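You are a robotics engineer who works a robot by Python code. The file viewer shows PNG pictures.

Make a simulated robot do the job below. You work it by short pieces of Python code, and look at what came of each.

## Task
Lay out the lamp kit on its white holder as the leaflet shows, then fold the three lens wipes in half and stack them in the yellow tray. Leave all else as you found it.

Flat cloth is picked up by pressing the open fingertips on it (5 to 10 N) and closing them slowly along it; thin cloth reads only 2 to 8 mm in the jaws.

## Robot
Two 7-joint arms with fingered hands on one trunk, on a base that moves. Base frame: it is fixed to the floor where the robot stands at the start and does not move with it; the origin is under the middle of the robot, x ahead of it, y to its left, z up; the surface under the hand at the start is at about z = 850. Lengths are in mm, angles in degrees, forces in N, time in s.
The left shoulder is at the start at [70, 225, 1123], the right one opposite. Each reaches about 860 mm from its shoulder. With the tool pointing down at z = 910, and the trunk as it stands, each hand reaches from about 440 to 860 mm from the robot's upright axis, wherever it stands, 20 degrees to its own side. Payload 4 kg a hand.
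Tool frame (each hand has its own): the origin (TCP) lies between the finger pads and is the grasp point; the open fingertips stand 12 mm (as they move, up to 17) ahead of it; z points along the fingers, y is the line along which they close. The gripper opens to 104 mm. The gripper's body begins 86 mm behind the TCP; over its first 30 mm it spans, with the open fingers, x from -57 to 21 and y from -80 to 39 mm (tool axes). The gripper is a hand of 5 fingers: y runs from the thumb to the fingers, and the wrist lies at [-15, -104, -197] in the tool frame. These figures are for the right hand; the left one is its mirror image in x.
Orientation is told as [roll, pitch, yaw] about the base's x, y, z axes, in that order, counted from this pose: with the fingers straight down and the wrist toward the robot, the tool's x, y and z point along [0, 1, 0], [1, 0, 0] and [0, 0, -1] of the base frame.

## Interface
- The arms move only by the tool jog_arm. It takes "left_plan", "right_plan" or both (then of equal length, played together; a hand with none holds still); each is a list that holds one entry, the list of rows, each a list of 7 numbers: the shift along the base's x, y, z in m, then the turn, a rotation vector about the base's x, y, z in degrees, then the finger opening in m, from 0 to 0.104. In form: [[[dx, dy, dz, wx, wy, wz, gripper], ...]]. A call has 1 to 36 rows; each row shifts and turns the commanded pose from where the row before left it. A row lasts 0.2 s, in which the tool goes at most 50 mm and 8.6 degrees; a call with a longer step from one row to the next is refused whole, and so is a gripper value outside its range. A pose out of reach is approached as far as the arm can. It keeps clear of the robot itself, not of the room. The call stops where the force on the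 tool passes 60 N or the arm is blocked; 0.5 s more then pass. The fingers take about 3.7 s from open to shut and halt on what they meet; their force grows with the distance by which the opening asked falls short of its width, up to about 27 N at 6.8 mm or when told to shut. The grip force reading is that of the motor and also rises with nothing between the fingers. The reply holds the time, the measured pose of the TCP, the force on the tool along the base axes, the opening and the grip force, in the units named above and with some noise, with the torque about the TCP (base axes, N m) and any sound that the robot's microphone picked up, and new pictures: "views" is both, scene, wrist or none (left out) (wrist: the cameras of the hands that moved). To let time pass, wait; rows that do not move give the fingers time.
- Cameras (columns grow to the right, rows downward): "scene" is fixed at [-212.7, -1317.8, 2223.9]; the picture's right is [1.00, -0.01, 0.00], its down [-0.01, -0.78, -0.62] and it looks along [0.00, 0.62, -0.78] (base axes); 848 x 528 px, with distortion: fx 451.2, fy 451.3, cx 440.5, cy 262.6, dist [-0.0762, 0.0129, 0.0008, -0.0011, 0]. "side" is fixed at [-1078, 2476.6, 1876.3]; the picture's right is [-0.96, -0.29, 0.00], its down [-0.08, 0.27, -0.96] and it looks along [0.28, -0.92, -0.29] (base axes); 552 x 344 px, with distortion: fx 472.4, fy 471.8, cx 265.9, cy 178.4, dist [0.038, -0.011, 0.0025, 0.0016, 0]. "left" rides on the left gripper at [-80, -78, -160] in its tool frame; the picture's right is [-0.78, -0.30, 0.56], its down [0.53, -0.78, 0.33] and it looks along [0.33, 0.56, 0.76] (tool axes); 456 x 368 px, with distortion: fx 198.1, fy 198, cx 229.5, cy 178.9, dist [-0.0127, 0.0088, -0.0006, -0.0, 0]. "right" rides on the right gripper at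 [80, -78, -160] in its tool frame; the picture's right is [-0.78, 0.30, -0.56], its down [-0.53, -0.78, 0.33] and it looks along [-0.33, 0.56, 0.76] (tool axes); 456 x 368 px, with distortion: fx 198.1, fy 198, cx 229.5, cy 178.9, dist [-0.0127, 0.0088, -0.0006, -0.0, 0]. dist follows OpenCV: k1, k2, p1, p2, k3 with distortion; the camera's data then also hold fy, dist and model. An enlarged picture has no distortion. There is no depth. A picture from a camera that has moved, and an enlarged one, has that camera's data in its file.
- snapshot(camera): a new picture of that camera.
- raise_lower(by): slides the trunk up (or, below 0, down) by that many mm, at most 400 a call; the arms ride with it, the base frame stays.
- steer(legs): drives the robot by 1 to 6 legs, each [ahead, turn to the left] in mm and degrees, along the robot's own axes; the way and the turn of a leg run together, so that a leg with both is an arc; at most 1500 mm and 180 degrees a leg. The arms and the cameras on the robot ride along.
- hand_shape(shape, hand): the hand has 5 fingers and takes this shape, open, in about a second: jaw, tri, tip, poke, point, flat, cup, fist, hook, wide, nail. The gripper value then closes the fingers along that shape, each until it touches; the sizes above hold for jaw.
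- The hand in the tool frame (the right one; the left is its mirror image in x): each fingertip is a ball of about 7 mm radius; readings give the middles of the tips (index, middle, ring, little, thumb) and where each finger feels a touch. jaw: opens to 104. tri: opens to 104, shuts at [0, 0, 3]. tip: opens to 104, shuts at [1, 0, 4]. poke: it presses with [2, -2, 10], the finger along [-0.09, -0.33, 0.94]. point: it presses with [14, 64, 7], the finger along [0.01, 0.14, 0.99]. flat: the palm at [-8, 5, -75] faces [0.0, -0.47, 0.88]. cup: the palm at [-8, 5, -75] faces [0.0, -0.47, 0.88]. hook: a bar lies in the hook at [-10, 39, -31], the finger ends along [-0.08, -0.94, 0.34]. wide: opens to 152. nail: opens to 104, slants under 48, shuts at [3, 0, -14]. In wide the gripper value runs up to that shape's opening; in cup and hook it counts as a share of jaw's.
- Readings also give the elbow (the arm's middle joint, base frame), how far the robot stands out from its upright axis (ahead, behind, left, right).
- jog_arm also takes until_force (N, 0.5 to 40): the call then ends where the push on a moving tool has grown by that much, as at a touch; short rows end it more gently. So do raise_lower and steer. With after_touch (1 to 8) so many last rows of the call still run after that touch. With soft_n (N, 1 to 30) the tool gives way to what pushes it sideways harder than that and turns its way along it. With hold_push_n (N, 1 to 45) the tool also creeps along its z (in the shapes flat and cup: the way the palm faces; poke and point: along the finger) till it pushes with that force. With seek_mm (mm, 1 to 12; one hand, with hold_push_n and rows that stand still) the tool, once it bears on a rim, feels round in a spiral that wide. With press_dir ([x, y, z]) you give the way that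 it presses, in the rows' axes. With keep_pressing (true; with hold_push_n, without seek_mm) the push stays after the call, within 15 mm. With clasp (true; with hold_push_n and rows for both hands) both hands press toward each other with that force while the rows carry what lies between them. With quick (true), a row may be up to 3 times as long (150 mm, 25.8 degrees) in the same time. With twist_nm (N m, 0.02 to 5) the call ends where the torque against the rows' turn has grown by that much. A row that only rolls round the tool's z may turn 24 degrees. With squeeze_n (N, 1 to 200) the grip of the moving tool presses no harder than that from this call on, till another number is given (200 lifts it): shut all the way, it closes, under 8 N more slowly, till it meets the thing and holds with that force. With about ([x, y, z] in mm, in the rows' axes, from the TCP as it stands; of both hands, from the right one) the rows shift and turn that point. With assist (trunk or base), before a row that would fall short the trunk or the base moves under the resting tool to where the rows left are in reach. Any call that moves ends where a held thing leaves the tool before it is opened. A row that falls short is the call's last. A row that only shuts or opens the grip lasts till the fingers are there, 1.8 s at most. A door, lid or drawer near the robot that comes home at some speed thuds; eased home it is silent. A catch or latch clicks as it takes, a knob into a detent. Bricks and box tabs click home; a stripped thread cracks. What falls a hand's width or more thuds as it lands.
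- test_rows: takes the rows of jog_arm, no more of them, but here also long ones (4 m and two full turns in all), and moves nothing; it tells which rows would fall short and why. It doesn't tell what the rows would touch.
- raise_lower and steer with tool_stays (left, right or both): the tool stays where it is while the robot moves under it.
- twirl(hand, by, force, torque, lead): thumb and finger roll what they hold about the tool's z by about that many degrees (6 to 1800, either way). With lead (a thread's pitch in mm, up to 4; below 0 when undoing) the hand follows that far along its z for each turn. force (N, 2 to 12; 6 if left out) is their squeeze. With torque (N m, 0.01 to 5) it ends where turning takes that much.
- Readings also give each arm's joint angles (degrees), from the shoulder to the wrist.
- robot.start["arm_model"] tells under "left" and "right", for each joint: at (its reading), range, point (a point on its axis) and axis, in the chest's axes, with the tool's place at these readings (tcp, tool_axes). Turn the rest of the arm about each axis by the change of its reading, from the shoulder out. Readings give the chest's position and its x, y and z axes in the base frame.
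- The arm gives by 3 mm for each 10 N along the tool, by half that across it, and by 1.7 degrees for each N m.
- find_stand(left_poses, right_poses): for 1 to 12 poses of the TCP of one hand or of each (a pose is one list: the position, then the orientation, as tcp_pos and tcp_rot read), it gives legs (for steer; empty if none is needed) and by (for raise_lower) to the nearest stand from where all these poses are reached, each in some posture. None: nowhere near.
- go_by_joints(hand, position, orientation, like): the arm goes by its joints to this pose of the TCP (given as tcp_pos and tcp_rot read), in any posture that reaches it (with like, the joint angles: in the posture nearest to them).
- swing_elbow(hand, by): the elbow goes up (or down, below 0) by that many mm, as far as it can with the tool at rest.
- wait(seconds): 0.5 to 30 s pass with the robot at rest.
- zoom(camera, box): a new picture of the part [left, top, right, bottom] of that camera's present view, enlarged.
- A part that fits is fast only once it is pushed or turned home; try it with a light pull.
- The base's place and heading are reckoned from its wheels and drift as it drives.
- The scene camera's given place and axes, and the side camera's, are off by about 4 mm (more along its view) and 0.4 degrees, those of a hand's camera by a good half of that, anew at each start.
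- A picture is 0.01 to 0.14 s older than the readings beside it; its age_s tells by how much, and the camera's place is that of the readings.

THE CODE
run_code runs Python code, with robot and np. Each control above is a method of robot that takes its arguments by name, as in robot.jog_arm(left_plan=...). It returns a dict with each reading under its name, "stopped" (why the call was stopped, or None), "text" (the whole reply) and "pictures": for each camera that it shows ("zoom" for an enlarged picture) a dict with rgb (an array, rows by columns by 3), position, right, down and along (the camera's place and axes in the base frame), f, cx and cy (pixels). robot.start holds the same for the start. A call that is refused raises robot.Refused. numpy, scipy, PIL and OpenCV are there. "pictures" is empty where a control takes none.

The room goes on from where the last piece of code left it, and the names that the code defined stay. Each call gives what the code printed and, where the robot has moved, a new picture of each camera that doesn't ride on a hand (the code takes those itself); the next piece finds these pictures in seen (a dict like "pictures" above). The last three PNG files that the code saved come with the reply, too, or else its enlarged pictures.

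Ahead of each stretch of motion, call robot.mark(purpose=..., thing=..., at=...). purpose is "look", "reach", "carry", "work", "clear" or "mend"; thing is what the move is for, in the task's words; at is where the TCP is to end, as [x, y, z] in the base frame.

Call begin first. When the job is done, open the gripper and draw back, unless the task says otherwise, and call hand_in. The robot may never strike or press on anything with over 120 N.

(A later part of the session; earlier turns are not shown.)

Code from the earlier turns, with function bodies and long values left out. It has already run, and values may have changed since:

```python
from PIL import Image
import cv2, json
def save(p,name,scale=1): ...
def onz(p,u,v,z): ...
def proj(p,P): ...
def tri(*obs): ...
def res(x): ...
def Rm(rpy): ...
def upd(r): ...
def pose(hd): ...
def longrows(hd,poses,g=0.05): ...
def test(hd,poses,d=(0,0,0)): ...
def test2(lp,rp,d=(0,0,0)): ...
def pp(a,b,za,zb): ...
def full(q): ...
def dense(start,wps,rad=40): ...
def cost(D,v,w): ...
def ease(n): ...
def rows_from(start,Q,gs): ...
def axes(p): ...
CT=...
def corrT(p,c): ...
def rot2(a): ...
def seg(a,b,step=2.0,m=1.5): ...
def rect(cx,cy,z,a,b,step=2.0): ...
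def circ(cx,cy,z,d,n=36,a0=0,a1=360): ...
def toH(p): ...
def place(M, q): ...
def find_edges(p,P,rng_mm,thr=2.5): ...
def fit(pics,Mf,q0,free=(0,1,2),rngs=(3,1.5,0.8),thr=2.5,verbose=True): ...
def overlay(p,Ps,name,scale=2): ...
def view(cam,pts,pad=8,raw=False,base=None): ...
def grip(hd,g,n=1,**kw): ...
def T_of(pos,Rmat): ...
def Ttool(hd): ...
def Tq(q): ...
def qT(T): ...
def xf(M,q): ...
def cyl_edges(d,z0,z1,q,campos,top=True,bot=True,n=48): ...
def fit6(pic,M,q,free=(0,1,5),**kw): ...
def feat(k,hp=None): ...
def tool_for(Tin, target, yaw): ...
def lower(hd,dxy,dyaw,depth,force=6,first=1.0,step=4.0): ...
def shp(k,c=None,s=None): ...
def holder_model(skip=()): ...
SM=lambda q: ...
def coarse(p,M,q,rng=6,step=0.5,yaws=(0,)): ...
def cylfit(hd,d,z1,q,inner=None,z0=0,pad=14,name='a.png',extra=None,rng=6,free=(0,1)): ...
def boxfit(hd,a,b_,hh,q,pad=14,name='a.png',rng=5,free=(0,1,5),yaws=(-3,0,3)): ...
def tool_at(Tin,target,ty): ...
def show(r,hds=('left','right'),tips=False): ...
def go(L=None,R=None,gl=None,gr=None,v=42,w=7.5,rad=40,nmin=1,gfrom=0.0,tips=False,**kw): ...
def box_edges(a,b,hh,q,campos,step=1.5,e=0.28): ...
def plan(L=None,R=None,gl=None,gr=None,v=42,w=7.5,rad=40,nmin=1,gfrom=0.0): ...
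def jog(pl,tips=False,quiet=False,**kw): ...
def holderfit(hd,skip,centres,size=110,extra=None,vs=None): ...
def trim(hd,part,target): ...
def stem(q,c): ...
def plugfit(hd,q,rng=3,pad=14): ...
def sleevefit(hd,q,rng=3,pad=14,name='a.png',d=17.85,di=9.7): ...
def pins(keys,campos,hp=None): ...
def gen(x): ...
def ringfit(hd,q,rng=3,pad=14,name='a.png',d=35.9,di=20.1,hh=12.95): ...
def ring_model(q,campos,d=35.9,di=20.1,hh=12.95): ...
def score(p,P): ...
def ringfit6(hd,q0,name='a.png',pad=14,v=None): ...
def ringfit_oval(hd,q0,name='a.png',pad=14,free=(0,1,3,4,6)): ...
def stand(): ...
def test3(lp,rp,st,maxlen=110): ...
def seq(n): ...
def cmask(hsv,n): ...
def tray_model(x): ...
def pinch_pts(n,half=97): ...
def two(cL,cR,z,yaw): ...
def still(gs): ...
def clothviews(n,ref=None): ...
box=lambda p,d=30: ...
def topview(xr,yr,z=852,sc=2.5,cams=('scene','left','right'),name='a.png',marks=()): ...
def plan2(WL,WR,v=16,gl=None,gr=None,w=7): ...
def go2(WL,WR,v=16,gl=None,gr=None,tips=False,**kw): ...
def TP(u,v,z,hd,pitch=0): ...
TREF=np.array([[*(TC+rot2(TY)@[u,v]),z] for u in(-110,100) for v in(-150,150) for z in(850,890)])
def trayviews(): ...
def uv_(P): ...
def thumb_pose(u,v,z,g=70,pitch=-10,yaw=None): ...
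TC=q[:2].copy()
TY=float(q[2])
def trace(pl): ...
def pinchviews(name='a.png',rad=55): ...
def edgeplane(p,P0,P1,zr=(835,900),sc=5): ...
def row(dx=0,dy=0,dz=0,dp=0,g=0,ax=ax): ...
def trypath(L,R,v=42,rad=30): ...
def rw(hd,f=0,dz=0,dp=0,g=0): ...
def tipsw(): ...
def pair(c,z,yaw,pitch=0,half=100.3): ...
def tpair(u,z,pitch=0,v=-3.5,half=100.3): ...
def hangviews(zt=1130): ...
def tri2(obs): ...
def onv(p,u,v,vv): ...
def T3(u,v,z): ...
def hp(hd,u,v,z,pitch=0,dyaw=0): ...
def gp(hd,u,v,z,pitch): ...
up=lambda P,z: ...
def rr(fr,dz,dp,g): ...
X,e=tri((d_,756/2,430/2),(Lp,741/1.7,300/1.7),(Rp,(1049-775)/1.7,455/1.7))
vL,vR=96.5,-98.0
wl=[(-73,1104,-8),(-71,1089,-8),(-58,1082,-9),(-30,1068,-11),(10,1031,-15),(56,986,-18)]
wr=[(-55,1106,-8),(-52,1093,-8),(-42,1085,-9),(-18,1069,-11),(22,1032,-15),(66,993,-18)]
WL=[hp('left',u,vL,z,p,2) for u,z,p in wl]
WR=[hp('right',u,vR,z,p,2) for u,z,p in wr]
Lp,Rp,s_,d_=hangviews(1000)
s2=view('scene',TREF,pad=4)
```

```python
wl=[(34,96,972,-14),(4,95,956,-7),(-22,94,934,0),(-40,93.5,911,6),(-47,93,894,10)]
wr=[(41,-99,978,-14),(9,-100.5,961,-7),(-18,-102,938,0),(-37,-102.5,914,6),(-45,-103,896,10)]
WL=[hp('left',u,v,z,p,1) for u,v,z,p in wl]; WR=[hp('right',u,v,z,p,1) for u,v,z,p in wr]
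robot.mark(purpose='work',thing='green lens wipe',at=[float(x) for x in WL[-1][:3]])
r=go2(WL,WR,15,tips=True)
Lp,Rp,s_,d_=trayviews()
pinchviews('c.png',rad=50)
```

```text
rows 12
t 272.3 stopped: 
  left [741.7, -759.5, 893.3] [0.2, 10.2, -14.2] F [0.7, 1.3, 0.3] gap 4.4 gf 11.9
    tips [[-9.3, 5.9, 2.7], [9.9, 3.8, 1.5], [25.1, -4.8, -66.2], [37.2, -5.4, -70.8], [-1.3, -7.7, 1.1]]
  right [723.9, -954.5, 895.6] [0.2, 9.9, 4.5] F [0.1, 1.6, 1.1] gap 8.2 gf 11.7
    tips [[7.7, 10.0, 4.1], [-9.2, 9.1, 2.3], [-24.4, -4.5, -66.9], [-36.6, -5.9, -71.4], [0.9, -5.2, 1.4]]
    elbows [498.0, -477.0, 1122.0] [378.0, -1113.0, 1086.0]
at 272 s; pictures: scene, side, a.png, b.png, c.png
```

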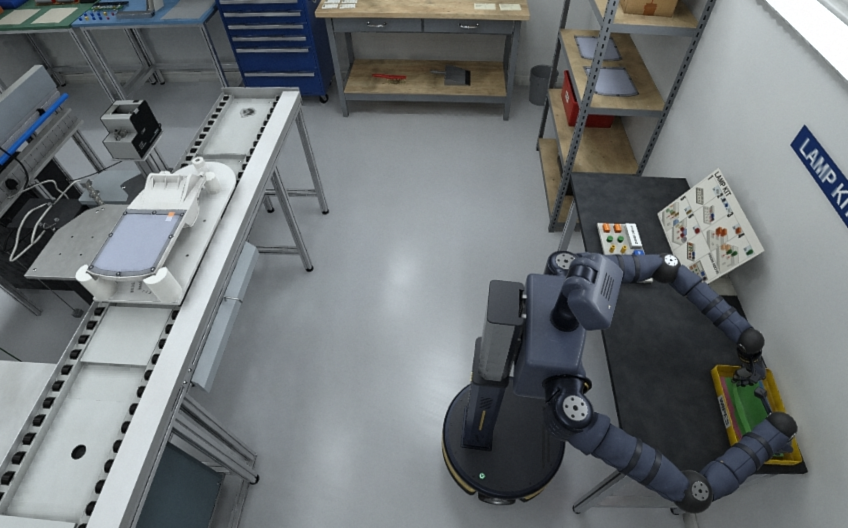

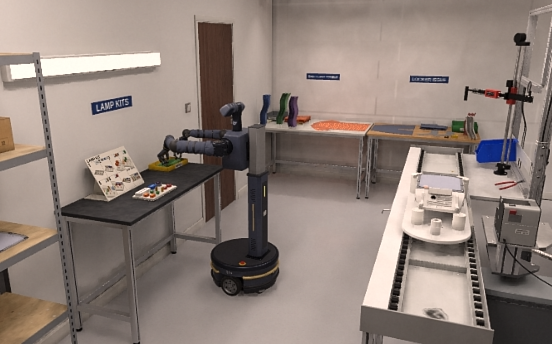

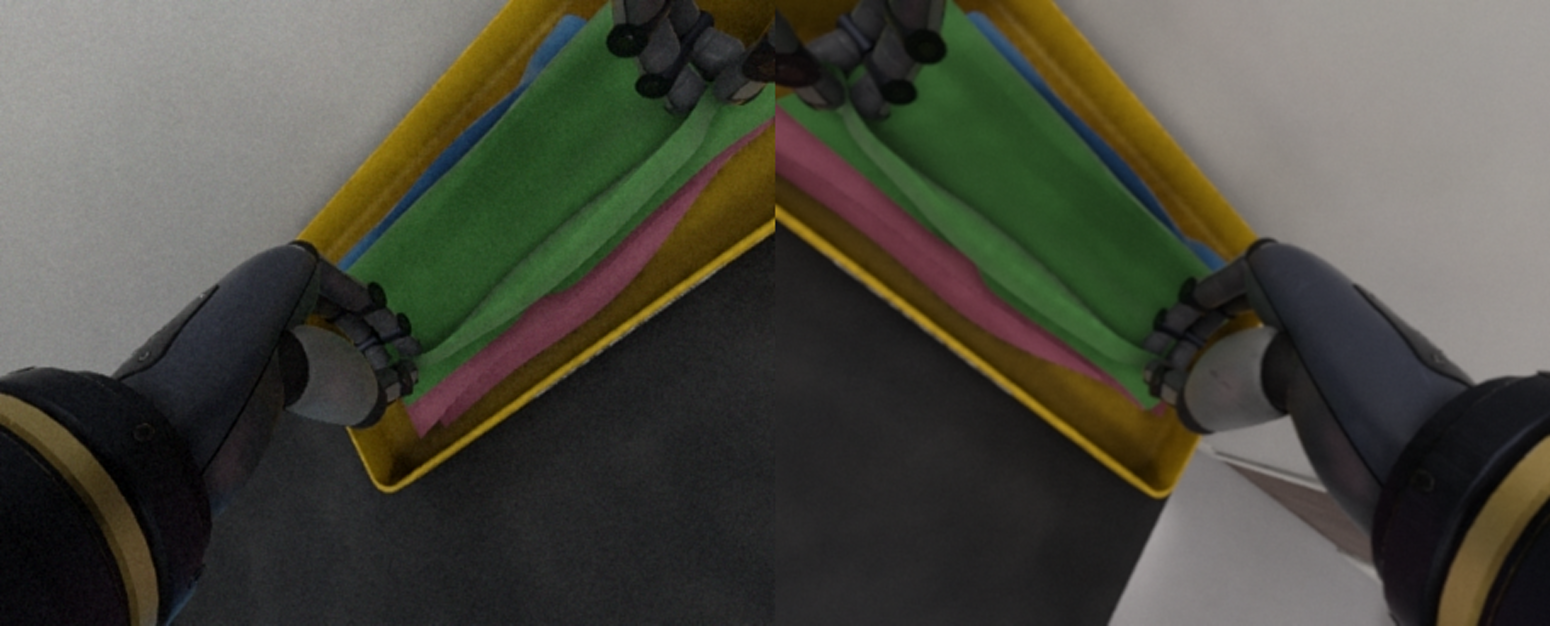

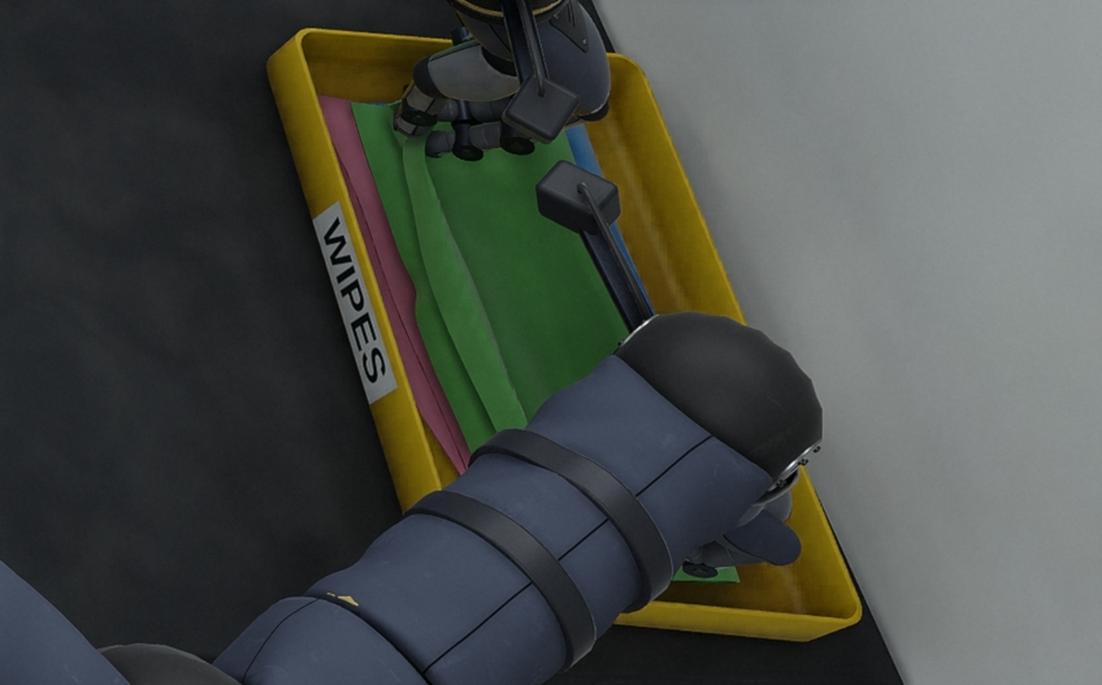

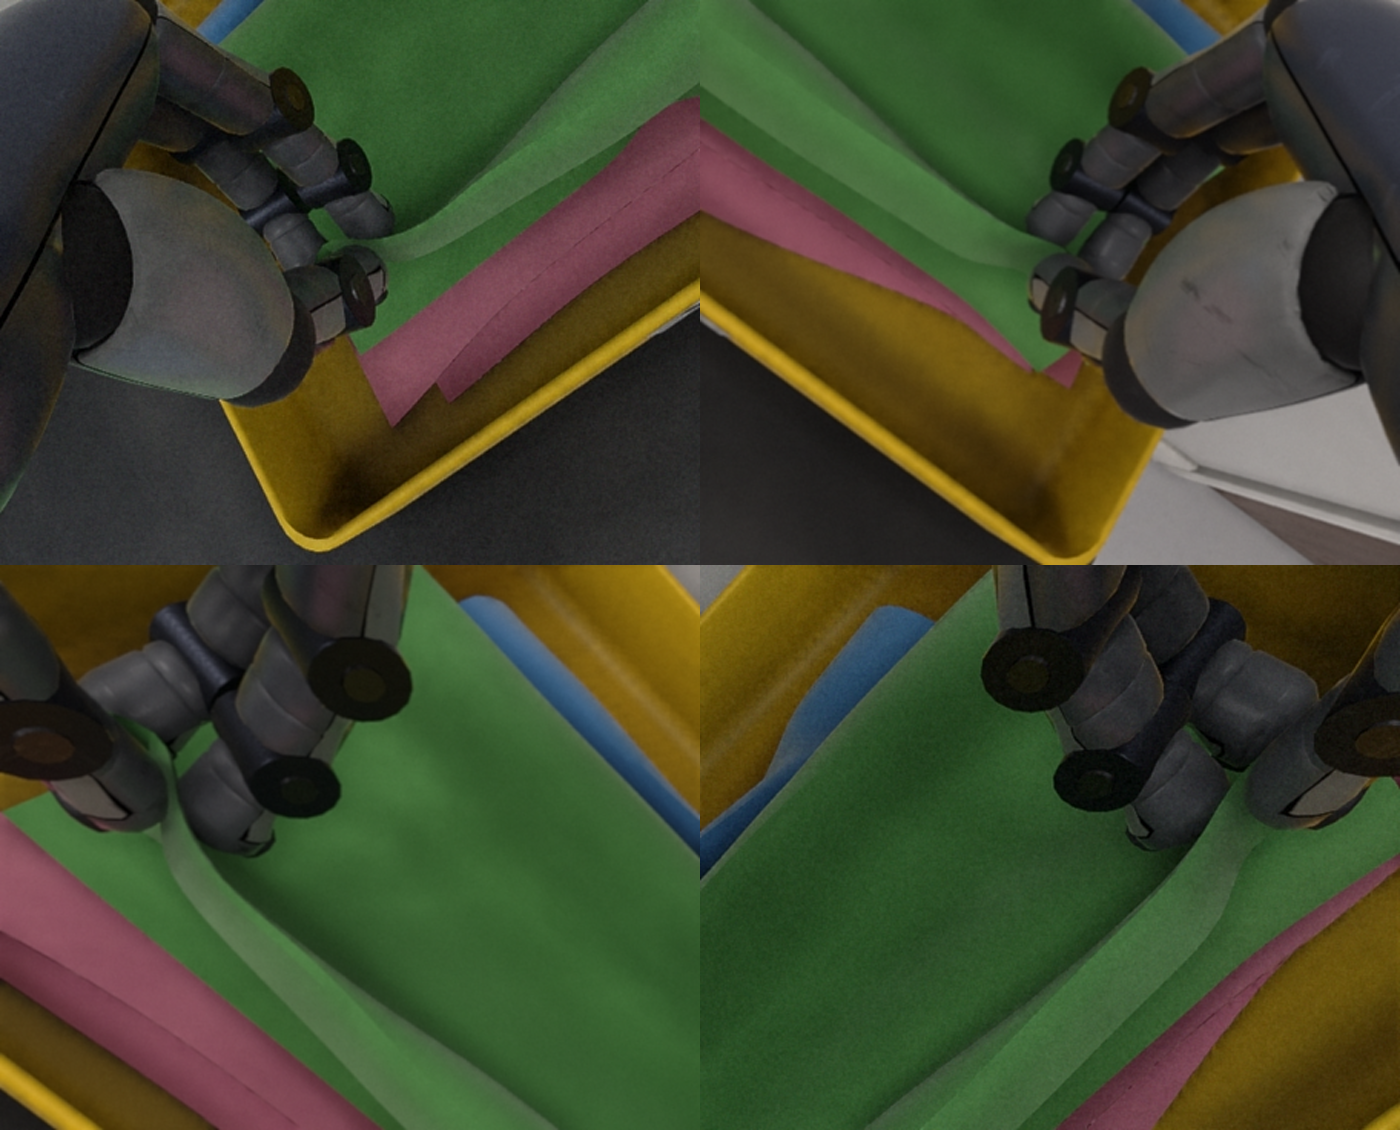

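```python
robot.mark(purpose='clear',thing='green lens wipe',at=[738,-759,899])
f=rot2(TY)@[1,0]
rows=[row(-1*f[0],-1*f[1],2,0,0),row(-1.5*f[0],-1.5*f[1],2,0,24),row(-1.5*f[0],-1.5*f[1],1,0,24),row(g=24)]
r=jog({'left_plan':[rows],'right_plan':[rows]},tips=True)
Lp,Rp,s_,d_=trayviews()
pinchviews('c.png',rad=50)
```

```text
t 273.6 stopped: 
  left [737.6, -758.5, 897.9] [0.2, 10.1, -14.2] F [0.9, 1.2, -0.1] gap 23.0 gf 0.0
    tips [[-9.0, 18.7, 4.8], [8.7, 18.7, 4.0], [25.0, -6.3, -56.6], [37.5, -7.9, -63.0], [0.1, -20.3, 3.5]]
  right [720.1, -953.7, 901.2] [0.2, 9.8, 4.5] F [-0.9, 0.1, -0.4] gap 24.4 gf 0.0
    tips [[8.9, 19.1, 3.1], [-9.6, 19.3, 3.6], [-25.1, -7.6, -57.0], [-37.5, -7.9, -62.5], [0.2, -20.5, 2.5]]
at 274 s; pictures: scene, side, a.png, b.png, c.png
```

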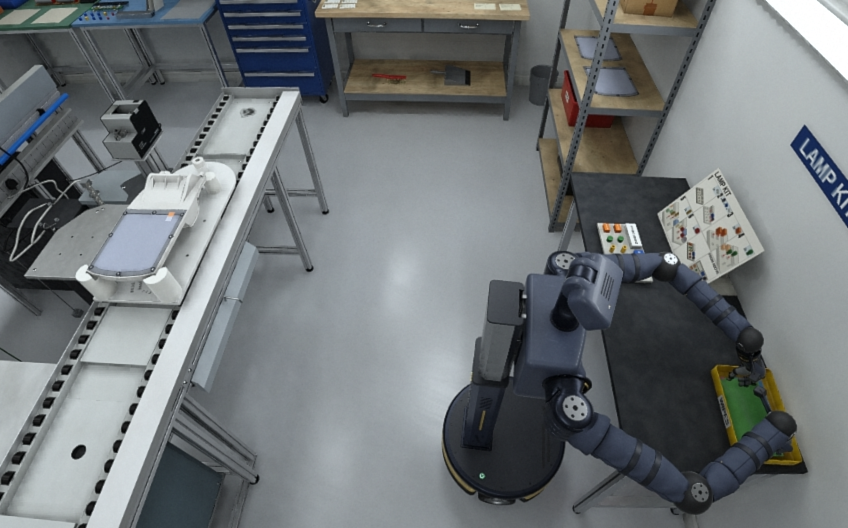

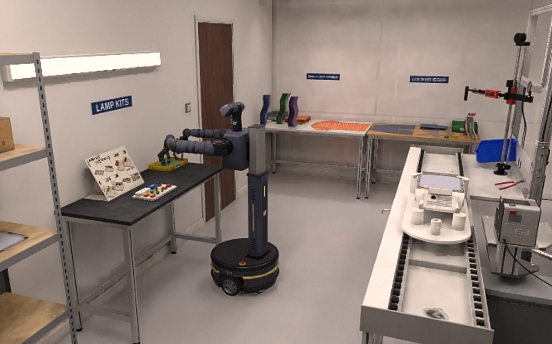

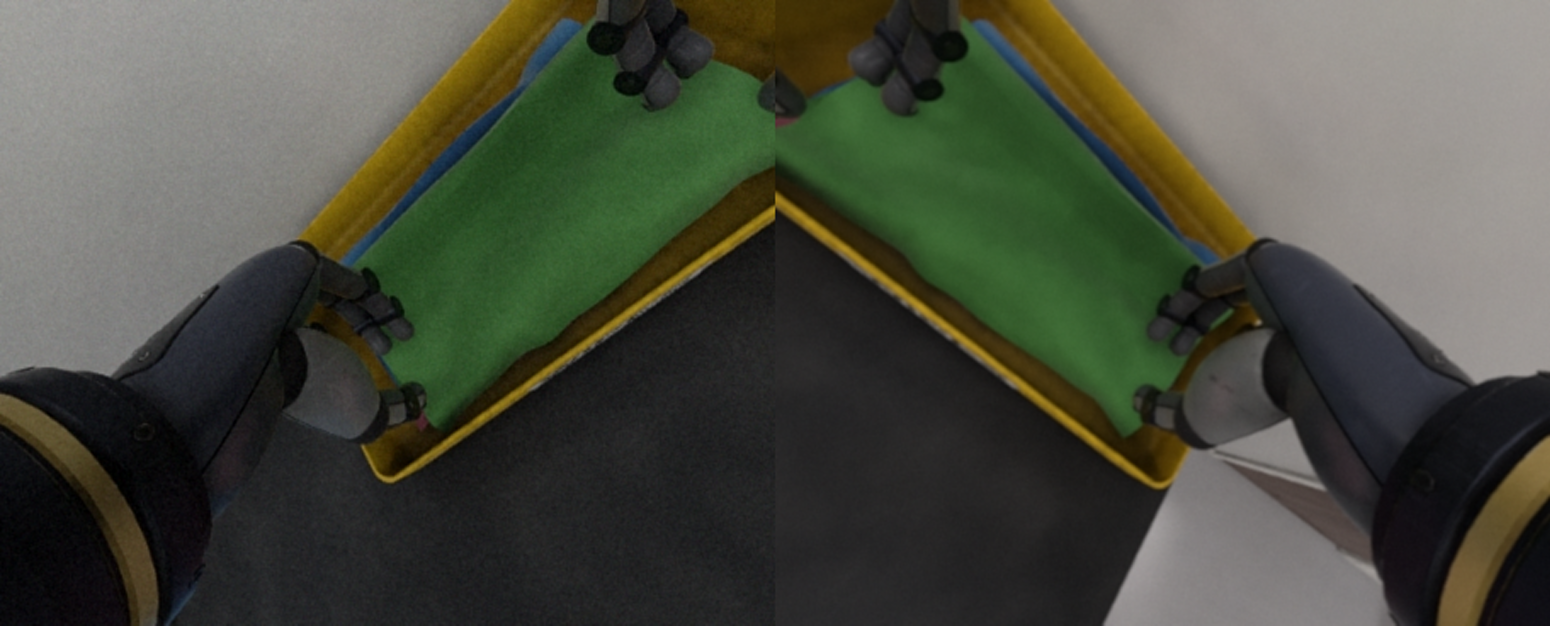

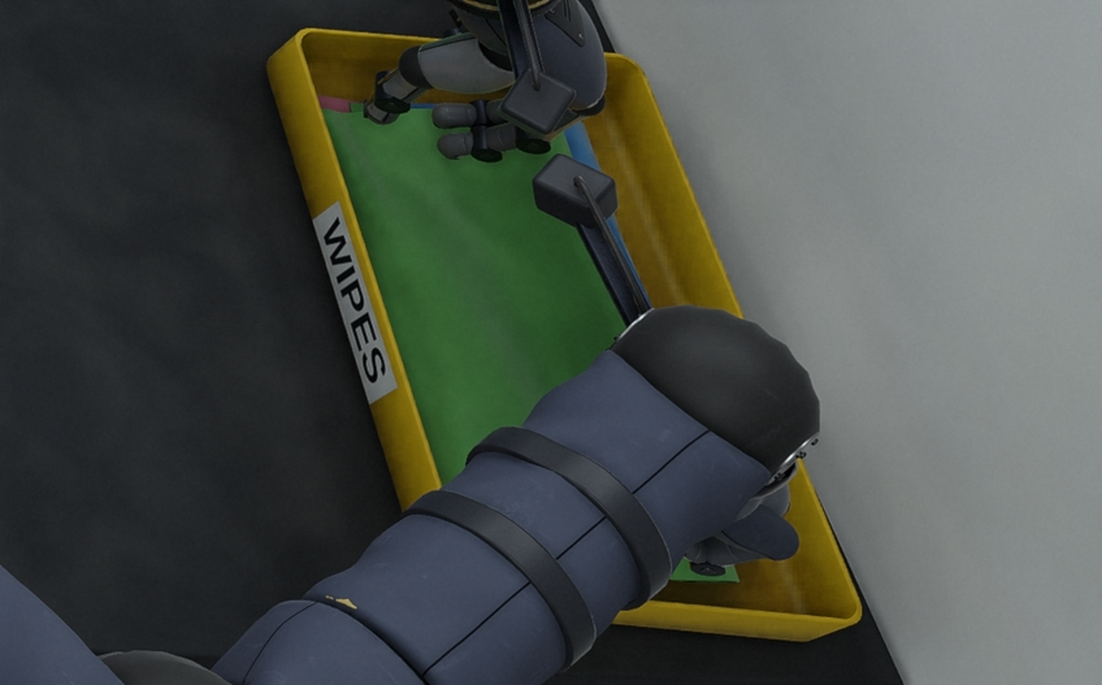

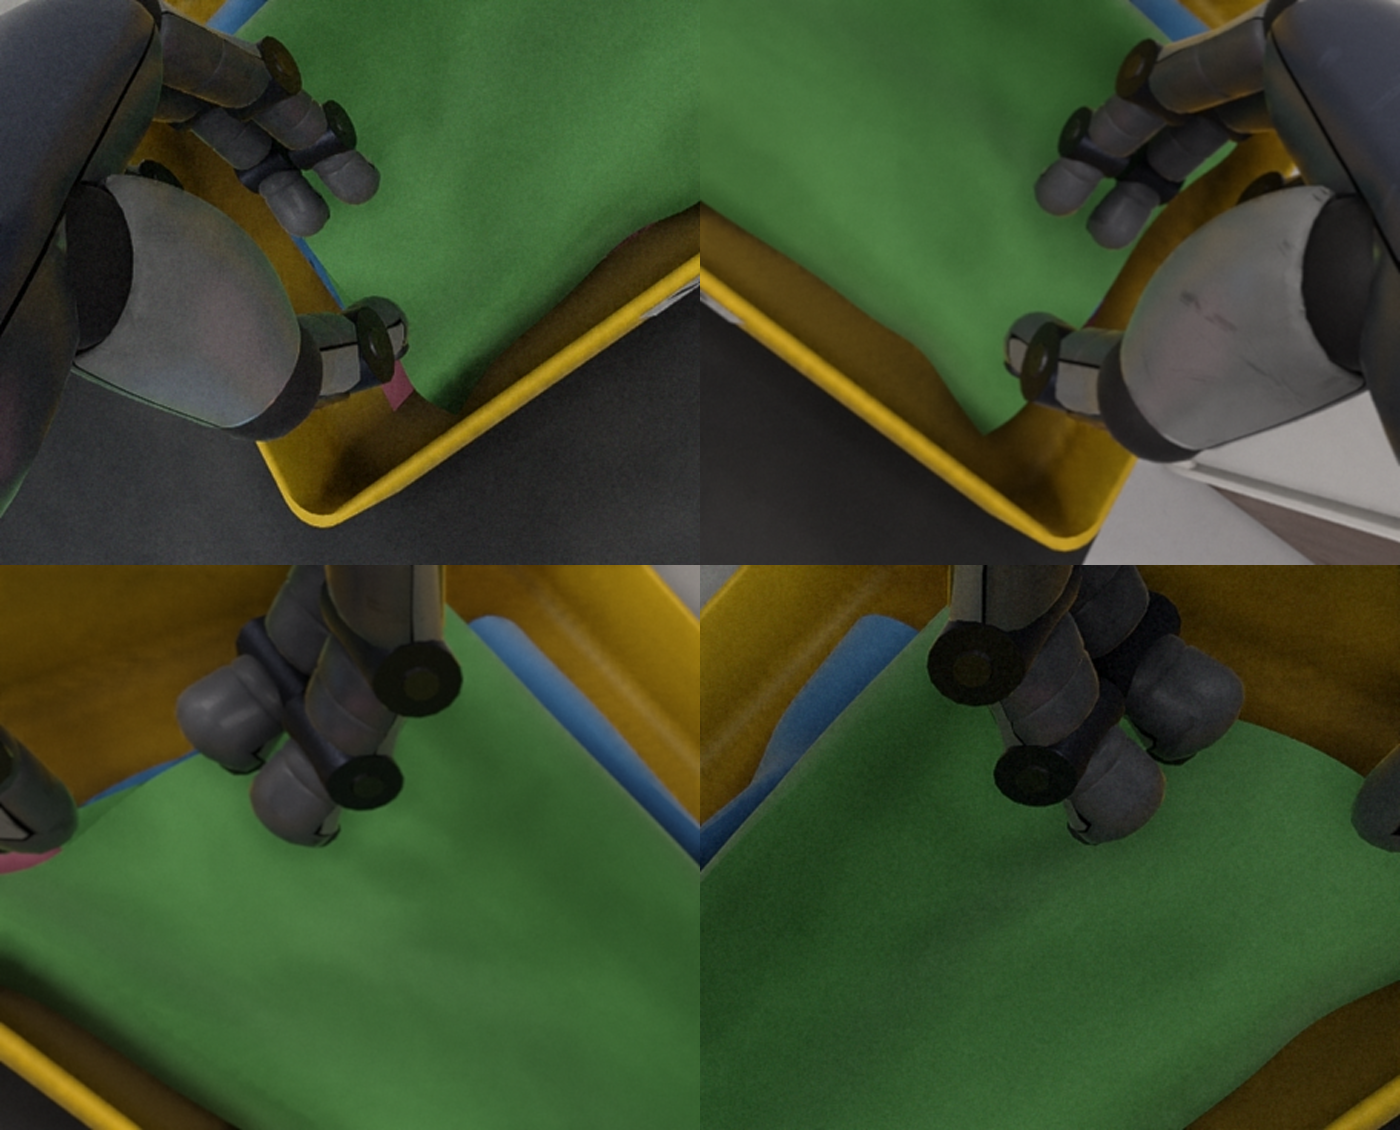

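```python
o=topview((660,880),(-1020,-690),z=864,sc=2.2,name='a.png',cams=('left','right'))
for z_ in(858,866,874):
    print(z_,'TL',np.round(uv_(onz(Lp,441/1.7,432/1.7,z_)),0),'TR',np.round(uv_(onz(Rp,(1126-775)/1.7,438/1.7,z_)),0),'mid',np.round(uv_(onz(Lp,600/1.7,300/1.7,z_)),0),np.round(uv_(onz(Rp,(915-775)/1.7,268/1.7,z_)),0))
save(d_,'b.png',2)
```

```text
858 TL [-90. 110.] TR [ -85. -128.] mid [-83. -12.] [-84.  28.]
866 TL [-91. 106.] TR [ -86. -124.] mid [-85. -11.] [-85.  26.]
874 TL [-92. 103.] TR [ -87. -120.] mid [-86. -10.] [-86.  23.]
at 274 s; pictures: a.png, b.png
```

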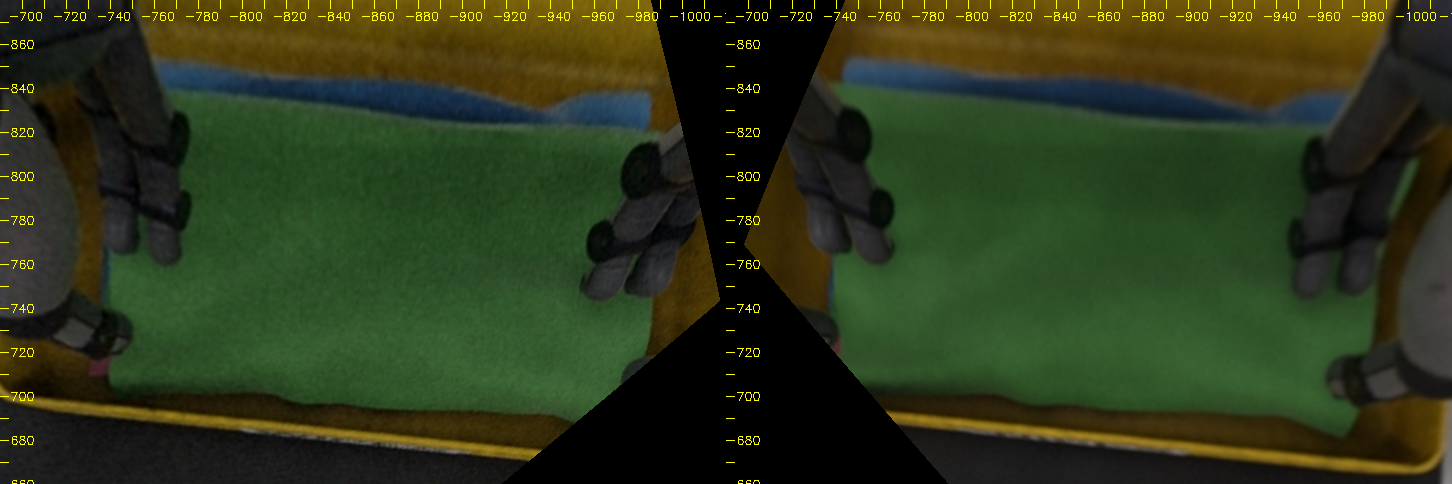

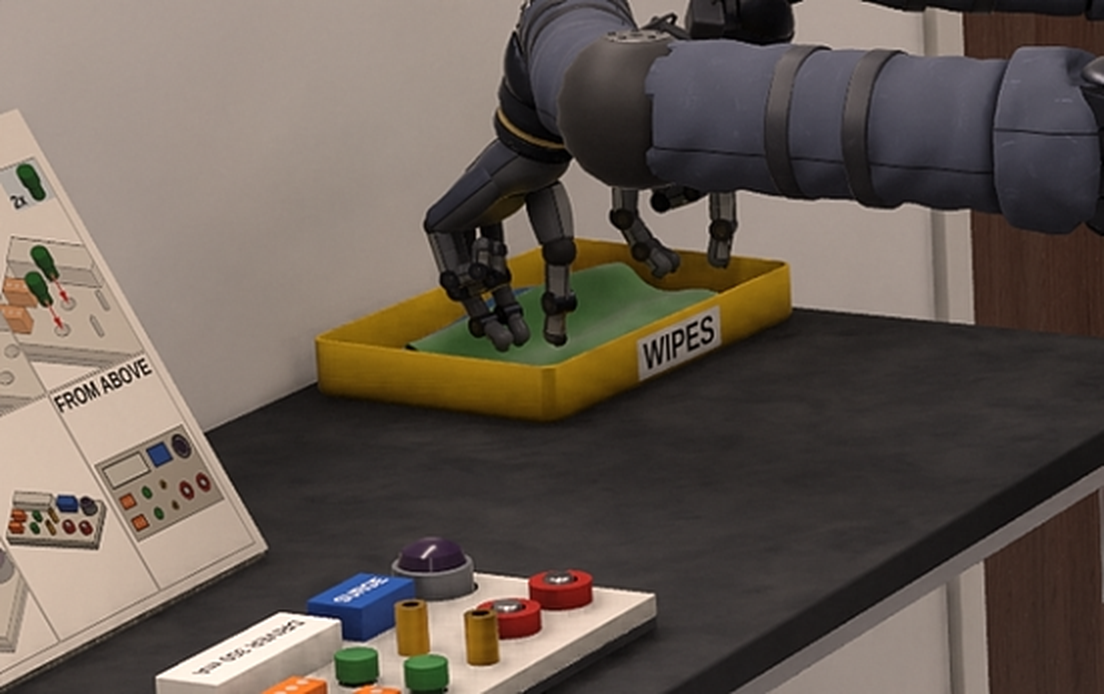

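```python
from scipy.ndimage import gaussian_filter
def snapc(c):
    p=corrT(robot.snapshot(camera=c)['pictures'][c],CT[c]); p['position']=p['position']+[0.7,-0.4,0]; return p
ref=[T3(u,v,880) for u in(-70,50) for v in(-125,125)]
Lz=view('left',[T3(u,v,880) for u in(-60,45) for v in(-75,80)],pad=2); Rz=view('right',[T3(u,v,880) for u in(-60,45) for v in(-80,75)],pad=2)
Sz=view('scene',ref,pad=2)
us=np.arange(-70,46,1.); vs=np.arange(-90,91,1.); U,V=np.meshgrid(us,vs,indexing='ij')
def samp(p,z):
    P=np.c_[TC+np.c_[U.ravel(),V.ravel()]@rot2(TY).T,np.full(U.size,z)]
    uv=proj(p,P).reshape(*U.shape,2).astype(np.float32)
    g=cv2.remap(p['rgb'].astype(np.float32),uv[...,0],uv[...,1],cv2.INTER_LINEAR)
    ok=(g[...,1]>1.25*g[...,0])&(g[...,1]>1.25*g[...,2])
    l=np.log(g[...,1]+1)*ok; w=ok.astype(float)
    f=gaussian_filter(l,1.5)/(gaussian_filter(w,1.5)+1e-6)-gaussian_filter(l,7)/(gaussian_filter(w,7)+1e-6)
    return f*(gaussian_filter(w,2)>0.97)
zs_=np.arange(860,902,1.); C=[]
for z in zs_:
    a_,b_=samp(Lz,z),samp(Rz,z); G_=lambda x:gaussian_filter(x,10)
    C.append(G_(a_*b_)/np.sqrt(G_(a_*a_)*G_(b_*b_)+1e-14))
C=np.array(C); Z=zs_[C.argmax(0)]; M=C.max(0)
for u in(30,15,0,-15,-30,-50):
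    i=int(u+70); print(u,[(int(Z[i,int(v+90)]),round(float(M[i,int(v+90)]),1)) for v in(70,45,20,0,-20,-45,-70)])
dz=view('side',ref,pad=1); im=cv2.resize(np.clip(dz['rgb']*1.5,0,255).astype(np.uint8),None,fx=2.6,fy=2.6,interpolation=cv2.INTER_CUBIC)
for z,col in((875,(255,0,0)),(885,(255,255,255)),(895,(0,0,255))):
    for u_,v_ in proj(dz,np.array([T3(28,v,z) for v in(120,95,50,0,-50,-100,-125)])): cv2.circle(im,(int((u_+.5)*2.6),int((v_+.5)*2.6)),2,col,-1)
Image.fromarray(im).save('a.png')
```

```text
30 [(888, 0.5), (896, 0.6), (886, 0.8), (887, 0.9), (887, 0.9), (867, 0.9), (868, 0.8)]
15 [(897, 0.4), (862, 0.7), (886, 0.8), (895, 0.9), (891, 0.9), (861, 0.9), (860, 0.7)]
0 [(900, 0.4), (860, 0.7), (900, 0.8), (868, 0.8), (867, 0.8), (861, 0.9), (860, 0.7)]
-15 [(900, 0.6), (860, 0.8), (866, 0.8), (872, 0.8), (867, 0.8), (863, 0.9), (860, 0.9)]
-30 [(900, 0.7), (862, 0.8), (870, 0.9), (878, 0.8), (872, 0.8), (869, 0.8), (863, 0.8)]
-50 [(865, 0.9), (873, 0.8), (866, 0.9), (870, 0.9), (877, 0.9), (860, 0.8), (889, 0.8)]
at 274 s; pictures: a.png
```

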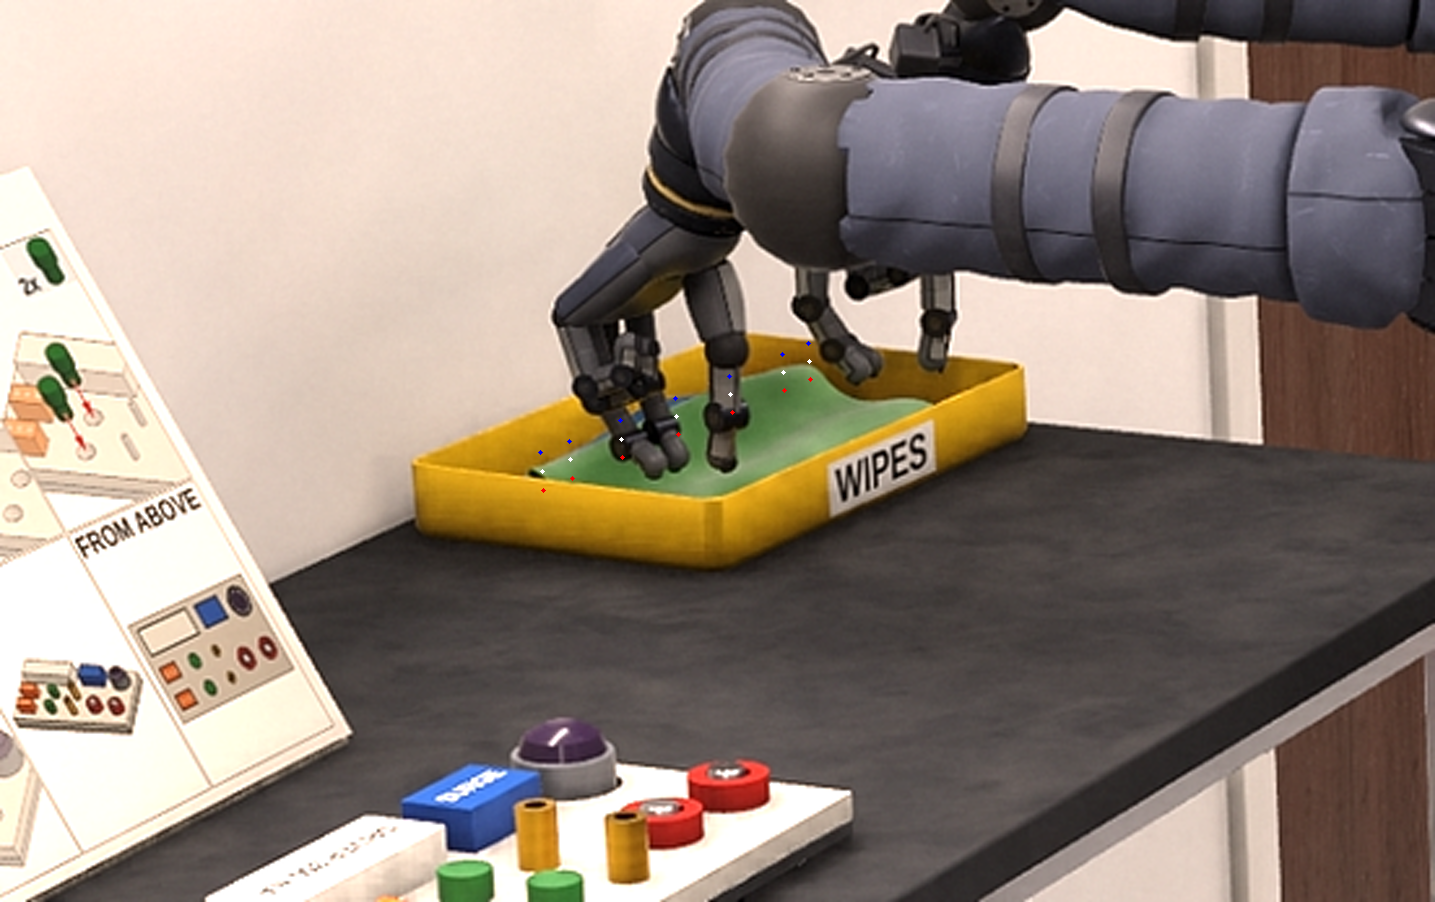

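```python
CMD={hd:np.r_[pose(hd)] for hd in('left','right')}
wl=[(-22,93,899),(-11,93,893),(-9,93,888.5),(5,93,890.5)]
wr=[(-20,-101,900),(-9,-100,893),(-7,-100,888),(7,-100,891.5)]
WL=[hp('left',u,v,z,10,1) for u,v,z in wl]; WR=[hp('right',u,v,z,10,1) for u,v,z in wr]
robot.mark(purpose='work',thing='green lens wipe',at=[float(x) for x in WL[-1][:3]])
r=go2(WL,WR,[16,10,5,5],tips=True)
Lp,Rp,s_,d_=trayviews()
o=topview((660,880),(-1020,-690),z=864,sc=2.2,name='c.png',cams=('left','right'))
```

```text
rows 9
t 275.7 stopped: 
  left [793.2, -764.4, 890.2] [-0.3, 10.1, -14.3] F [-0.9, 2.0, 0.5] gap 23.2 gf 0.1
    tips [[-9.0, 18.7, 4.8], [8.7, 18.7, 4.0], [24.9, -7.2, -55.2], [36.7, -7.5, -62.0], [0.1, -20.3, 3.5]]
  right [775.5, -957.1, 890.8] [-0.2, 10.0, 4.9] F [-1.4, 1.2, -1.3] gap 24.5 gf 0.1
    tips [[8.9, 19.1, 3.1], [-9.6, 19.3, 3.6], [-24.4, -7.2, -55.5], [-35.7, -7.6, -62.0], [0.2, -20.5, 2.5]]
    elbows [495.0, -529.0, 1111.0] [408.0, -1057.0, 1089.0]
at 276 s; pictures: scene, side, a.png, b.png, c.png
```

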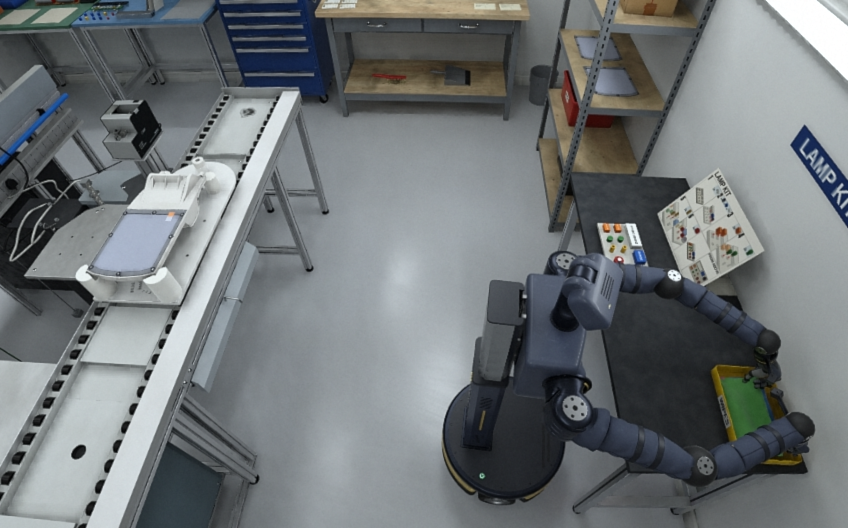

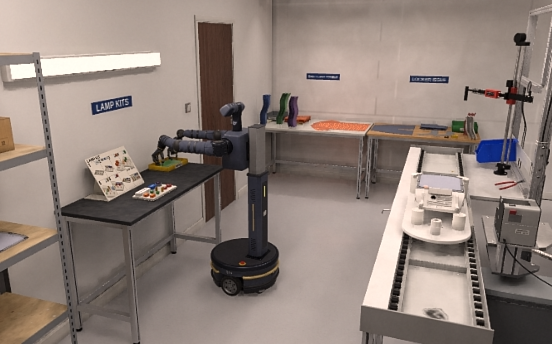

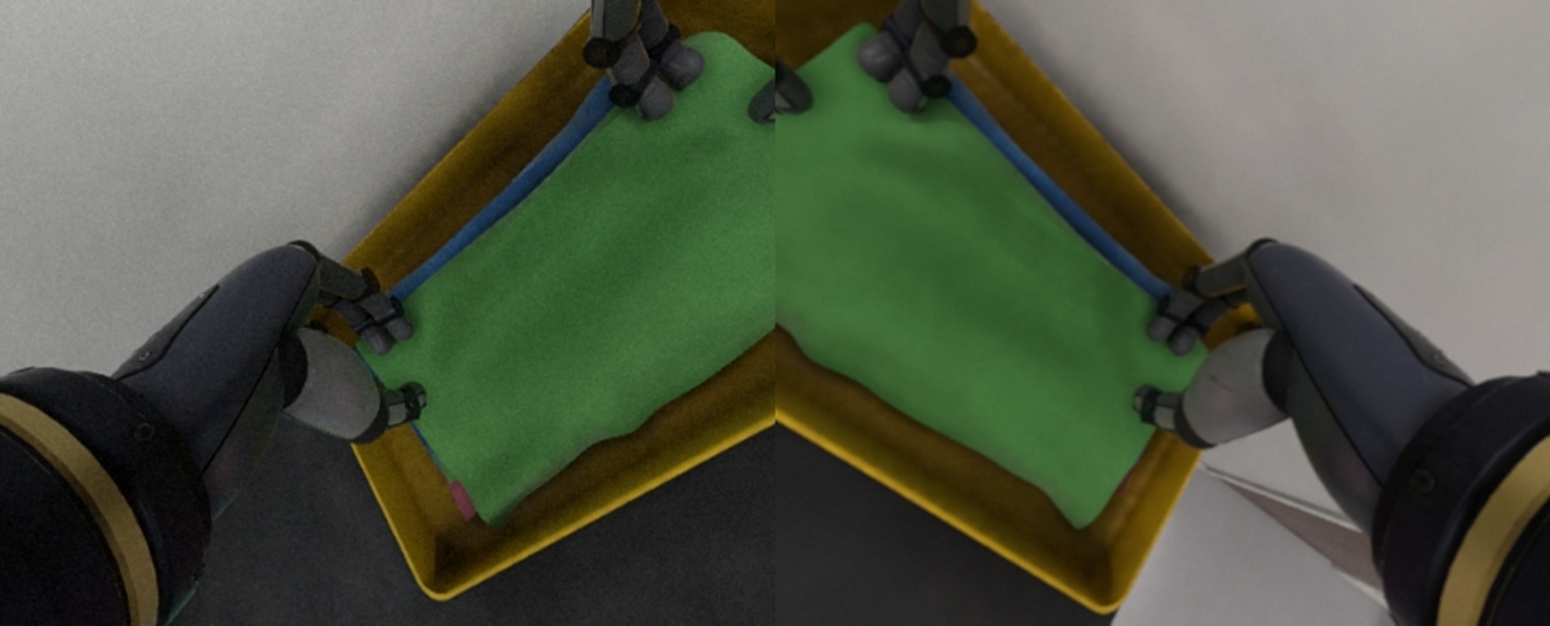

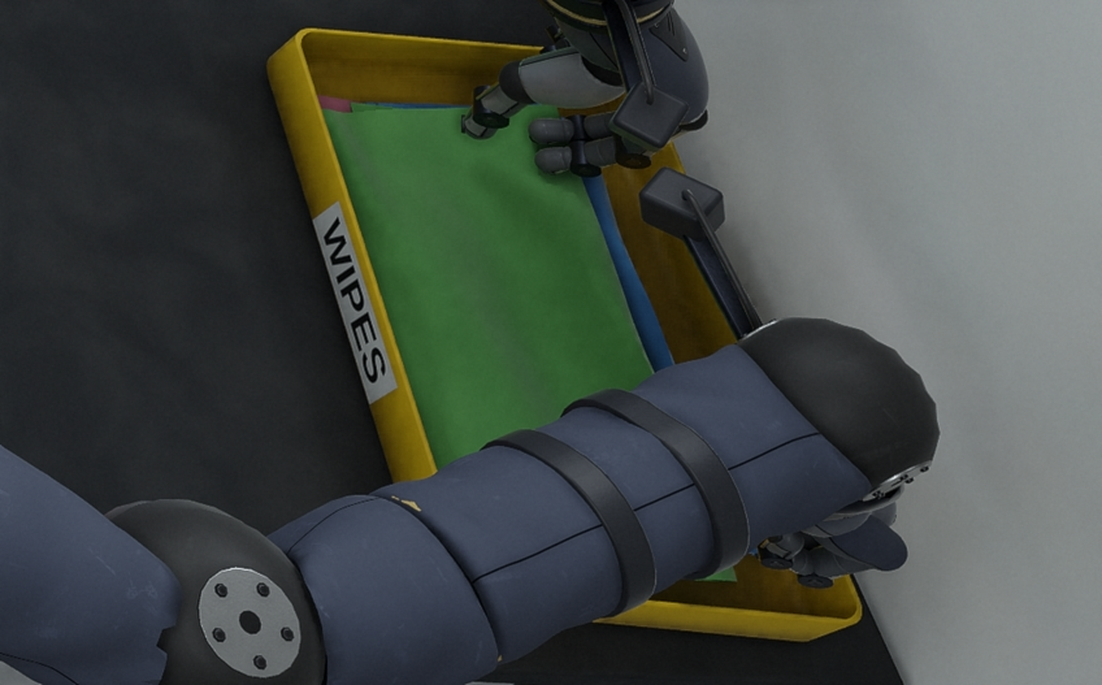

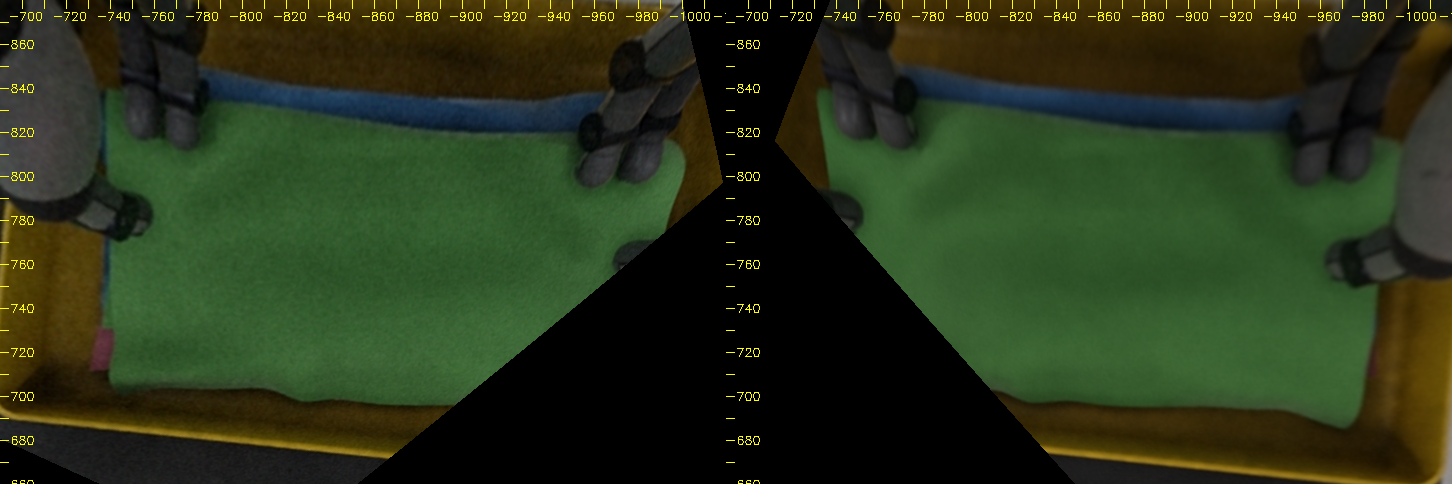

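```python
wl=[(7,93,885),(10,93,883),(21,93,883)]
wr=[(9,-100,885.5),(12,-100,883.5),(23,-100,883.5)]
WL=[hp('left',u,v,z,10,1) for u,v,z in wl]; WR=[hp('right',u,v,z,10,1) for u,v,z in wr]
robot.mark(purpose='work',thing='green lens wipe',at=[float(x) for x in WL[-1][:3]])
r=go2(WL,WR,5,tips=True)
Lp,Rp,s_,d_=trayviews()
o=topview((660,880),(-1020,-690),z=864,sc=2.2,name='c.png',cams=('left','right'))
```

```text
rows 7
t 277.5 stopped: 
  left [808.9, -766.6, 882.6] [-0.3, 10.0, -14.3] F [-0.9, 1.6, -0.4] gap 23.2 gf 0.0
    tips [[-9.0, 18.7, 4.8], [8.7, 18.7, 4.0], [24.9, -7.2, -55.2], [36.7, -7.5, -62.0], [0.1, -20.3, 3.5]]
  right [791.5, -958.5, 883.0] [-0.2, 10.0, 4.9] F [-1.0, -0.6, 1.1] gap 24.5 gf 0.1
    tips [[8.9, 19.1, 3.1], [-9.6, 19.3, 3.6], [-24.4, -7.2, -55.5], [-35.7, -7.6, -62.0], [0.2, -20.5, 2.5]]
    elbows [490.0, -559.0, 1106.0] [418.0, -1030.0, 1089.0]
at 278 s; pictures: scene, side, a.png, b.png, c.png
```

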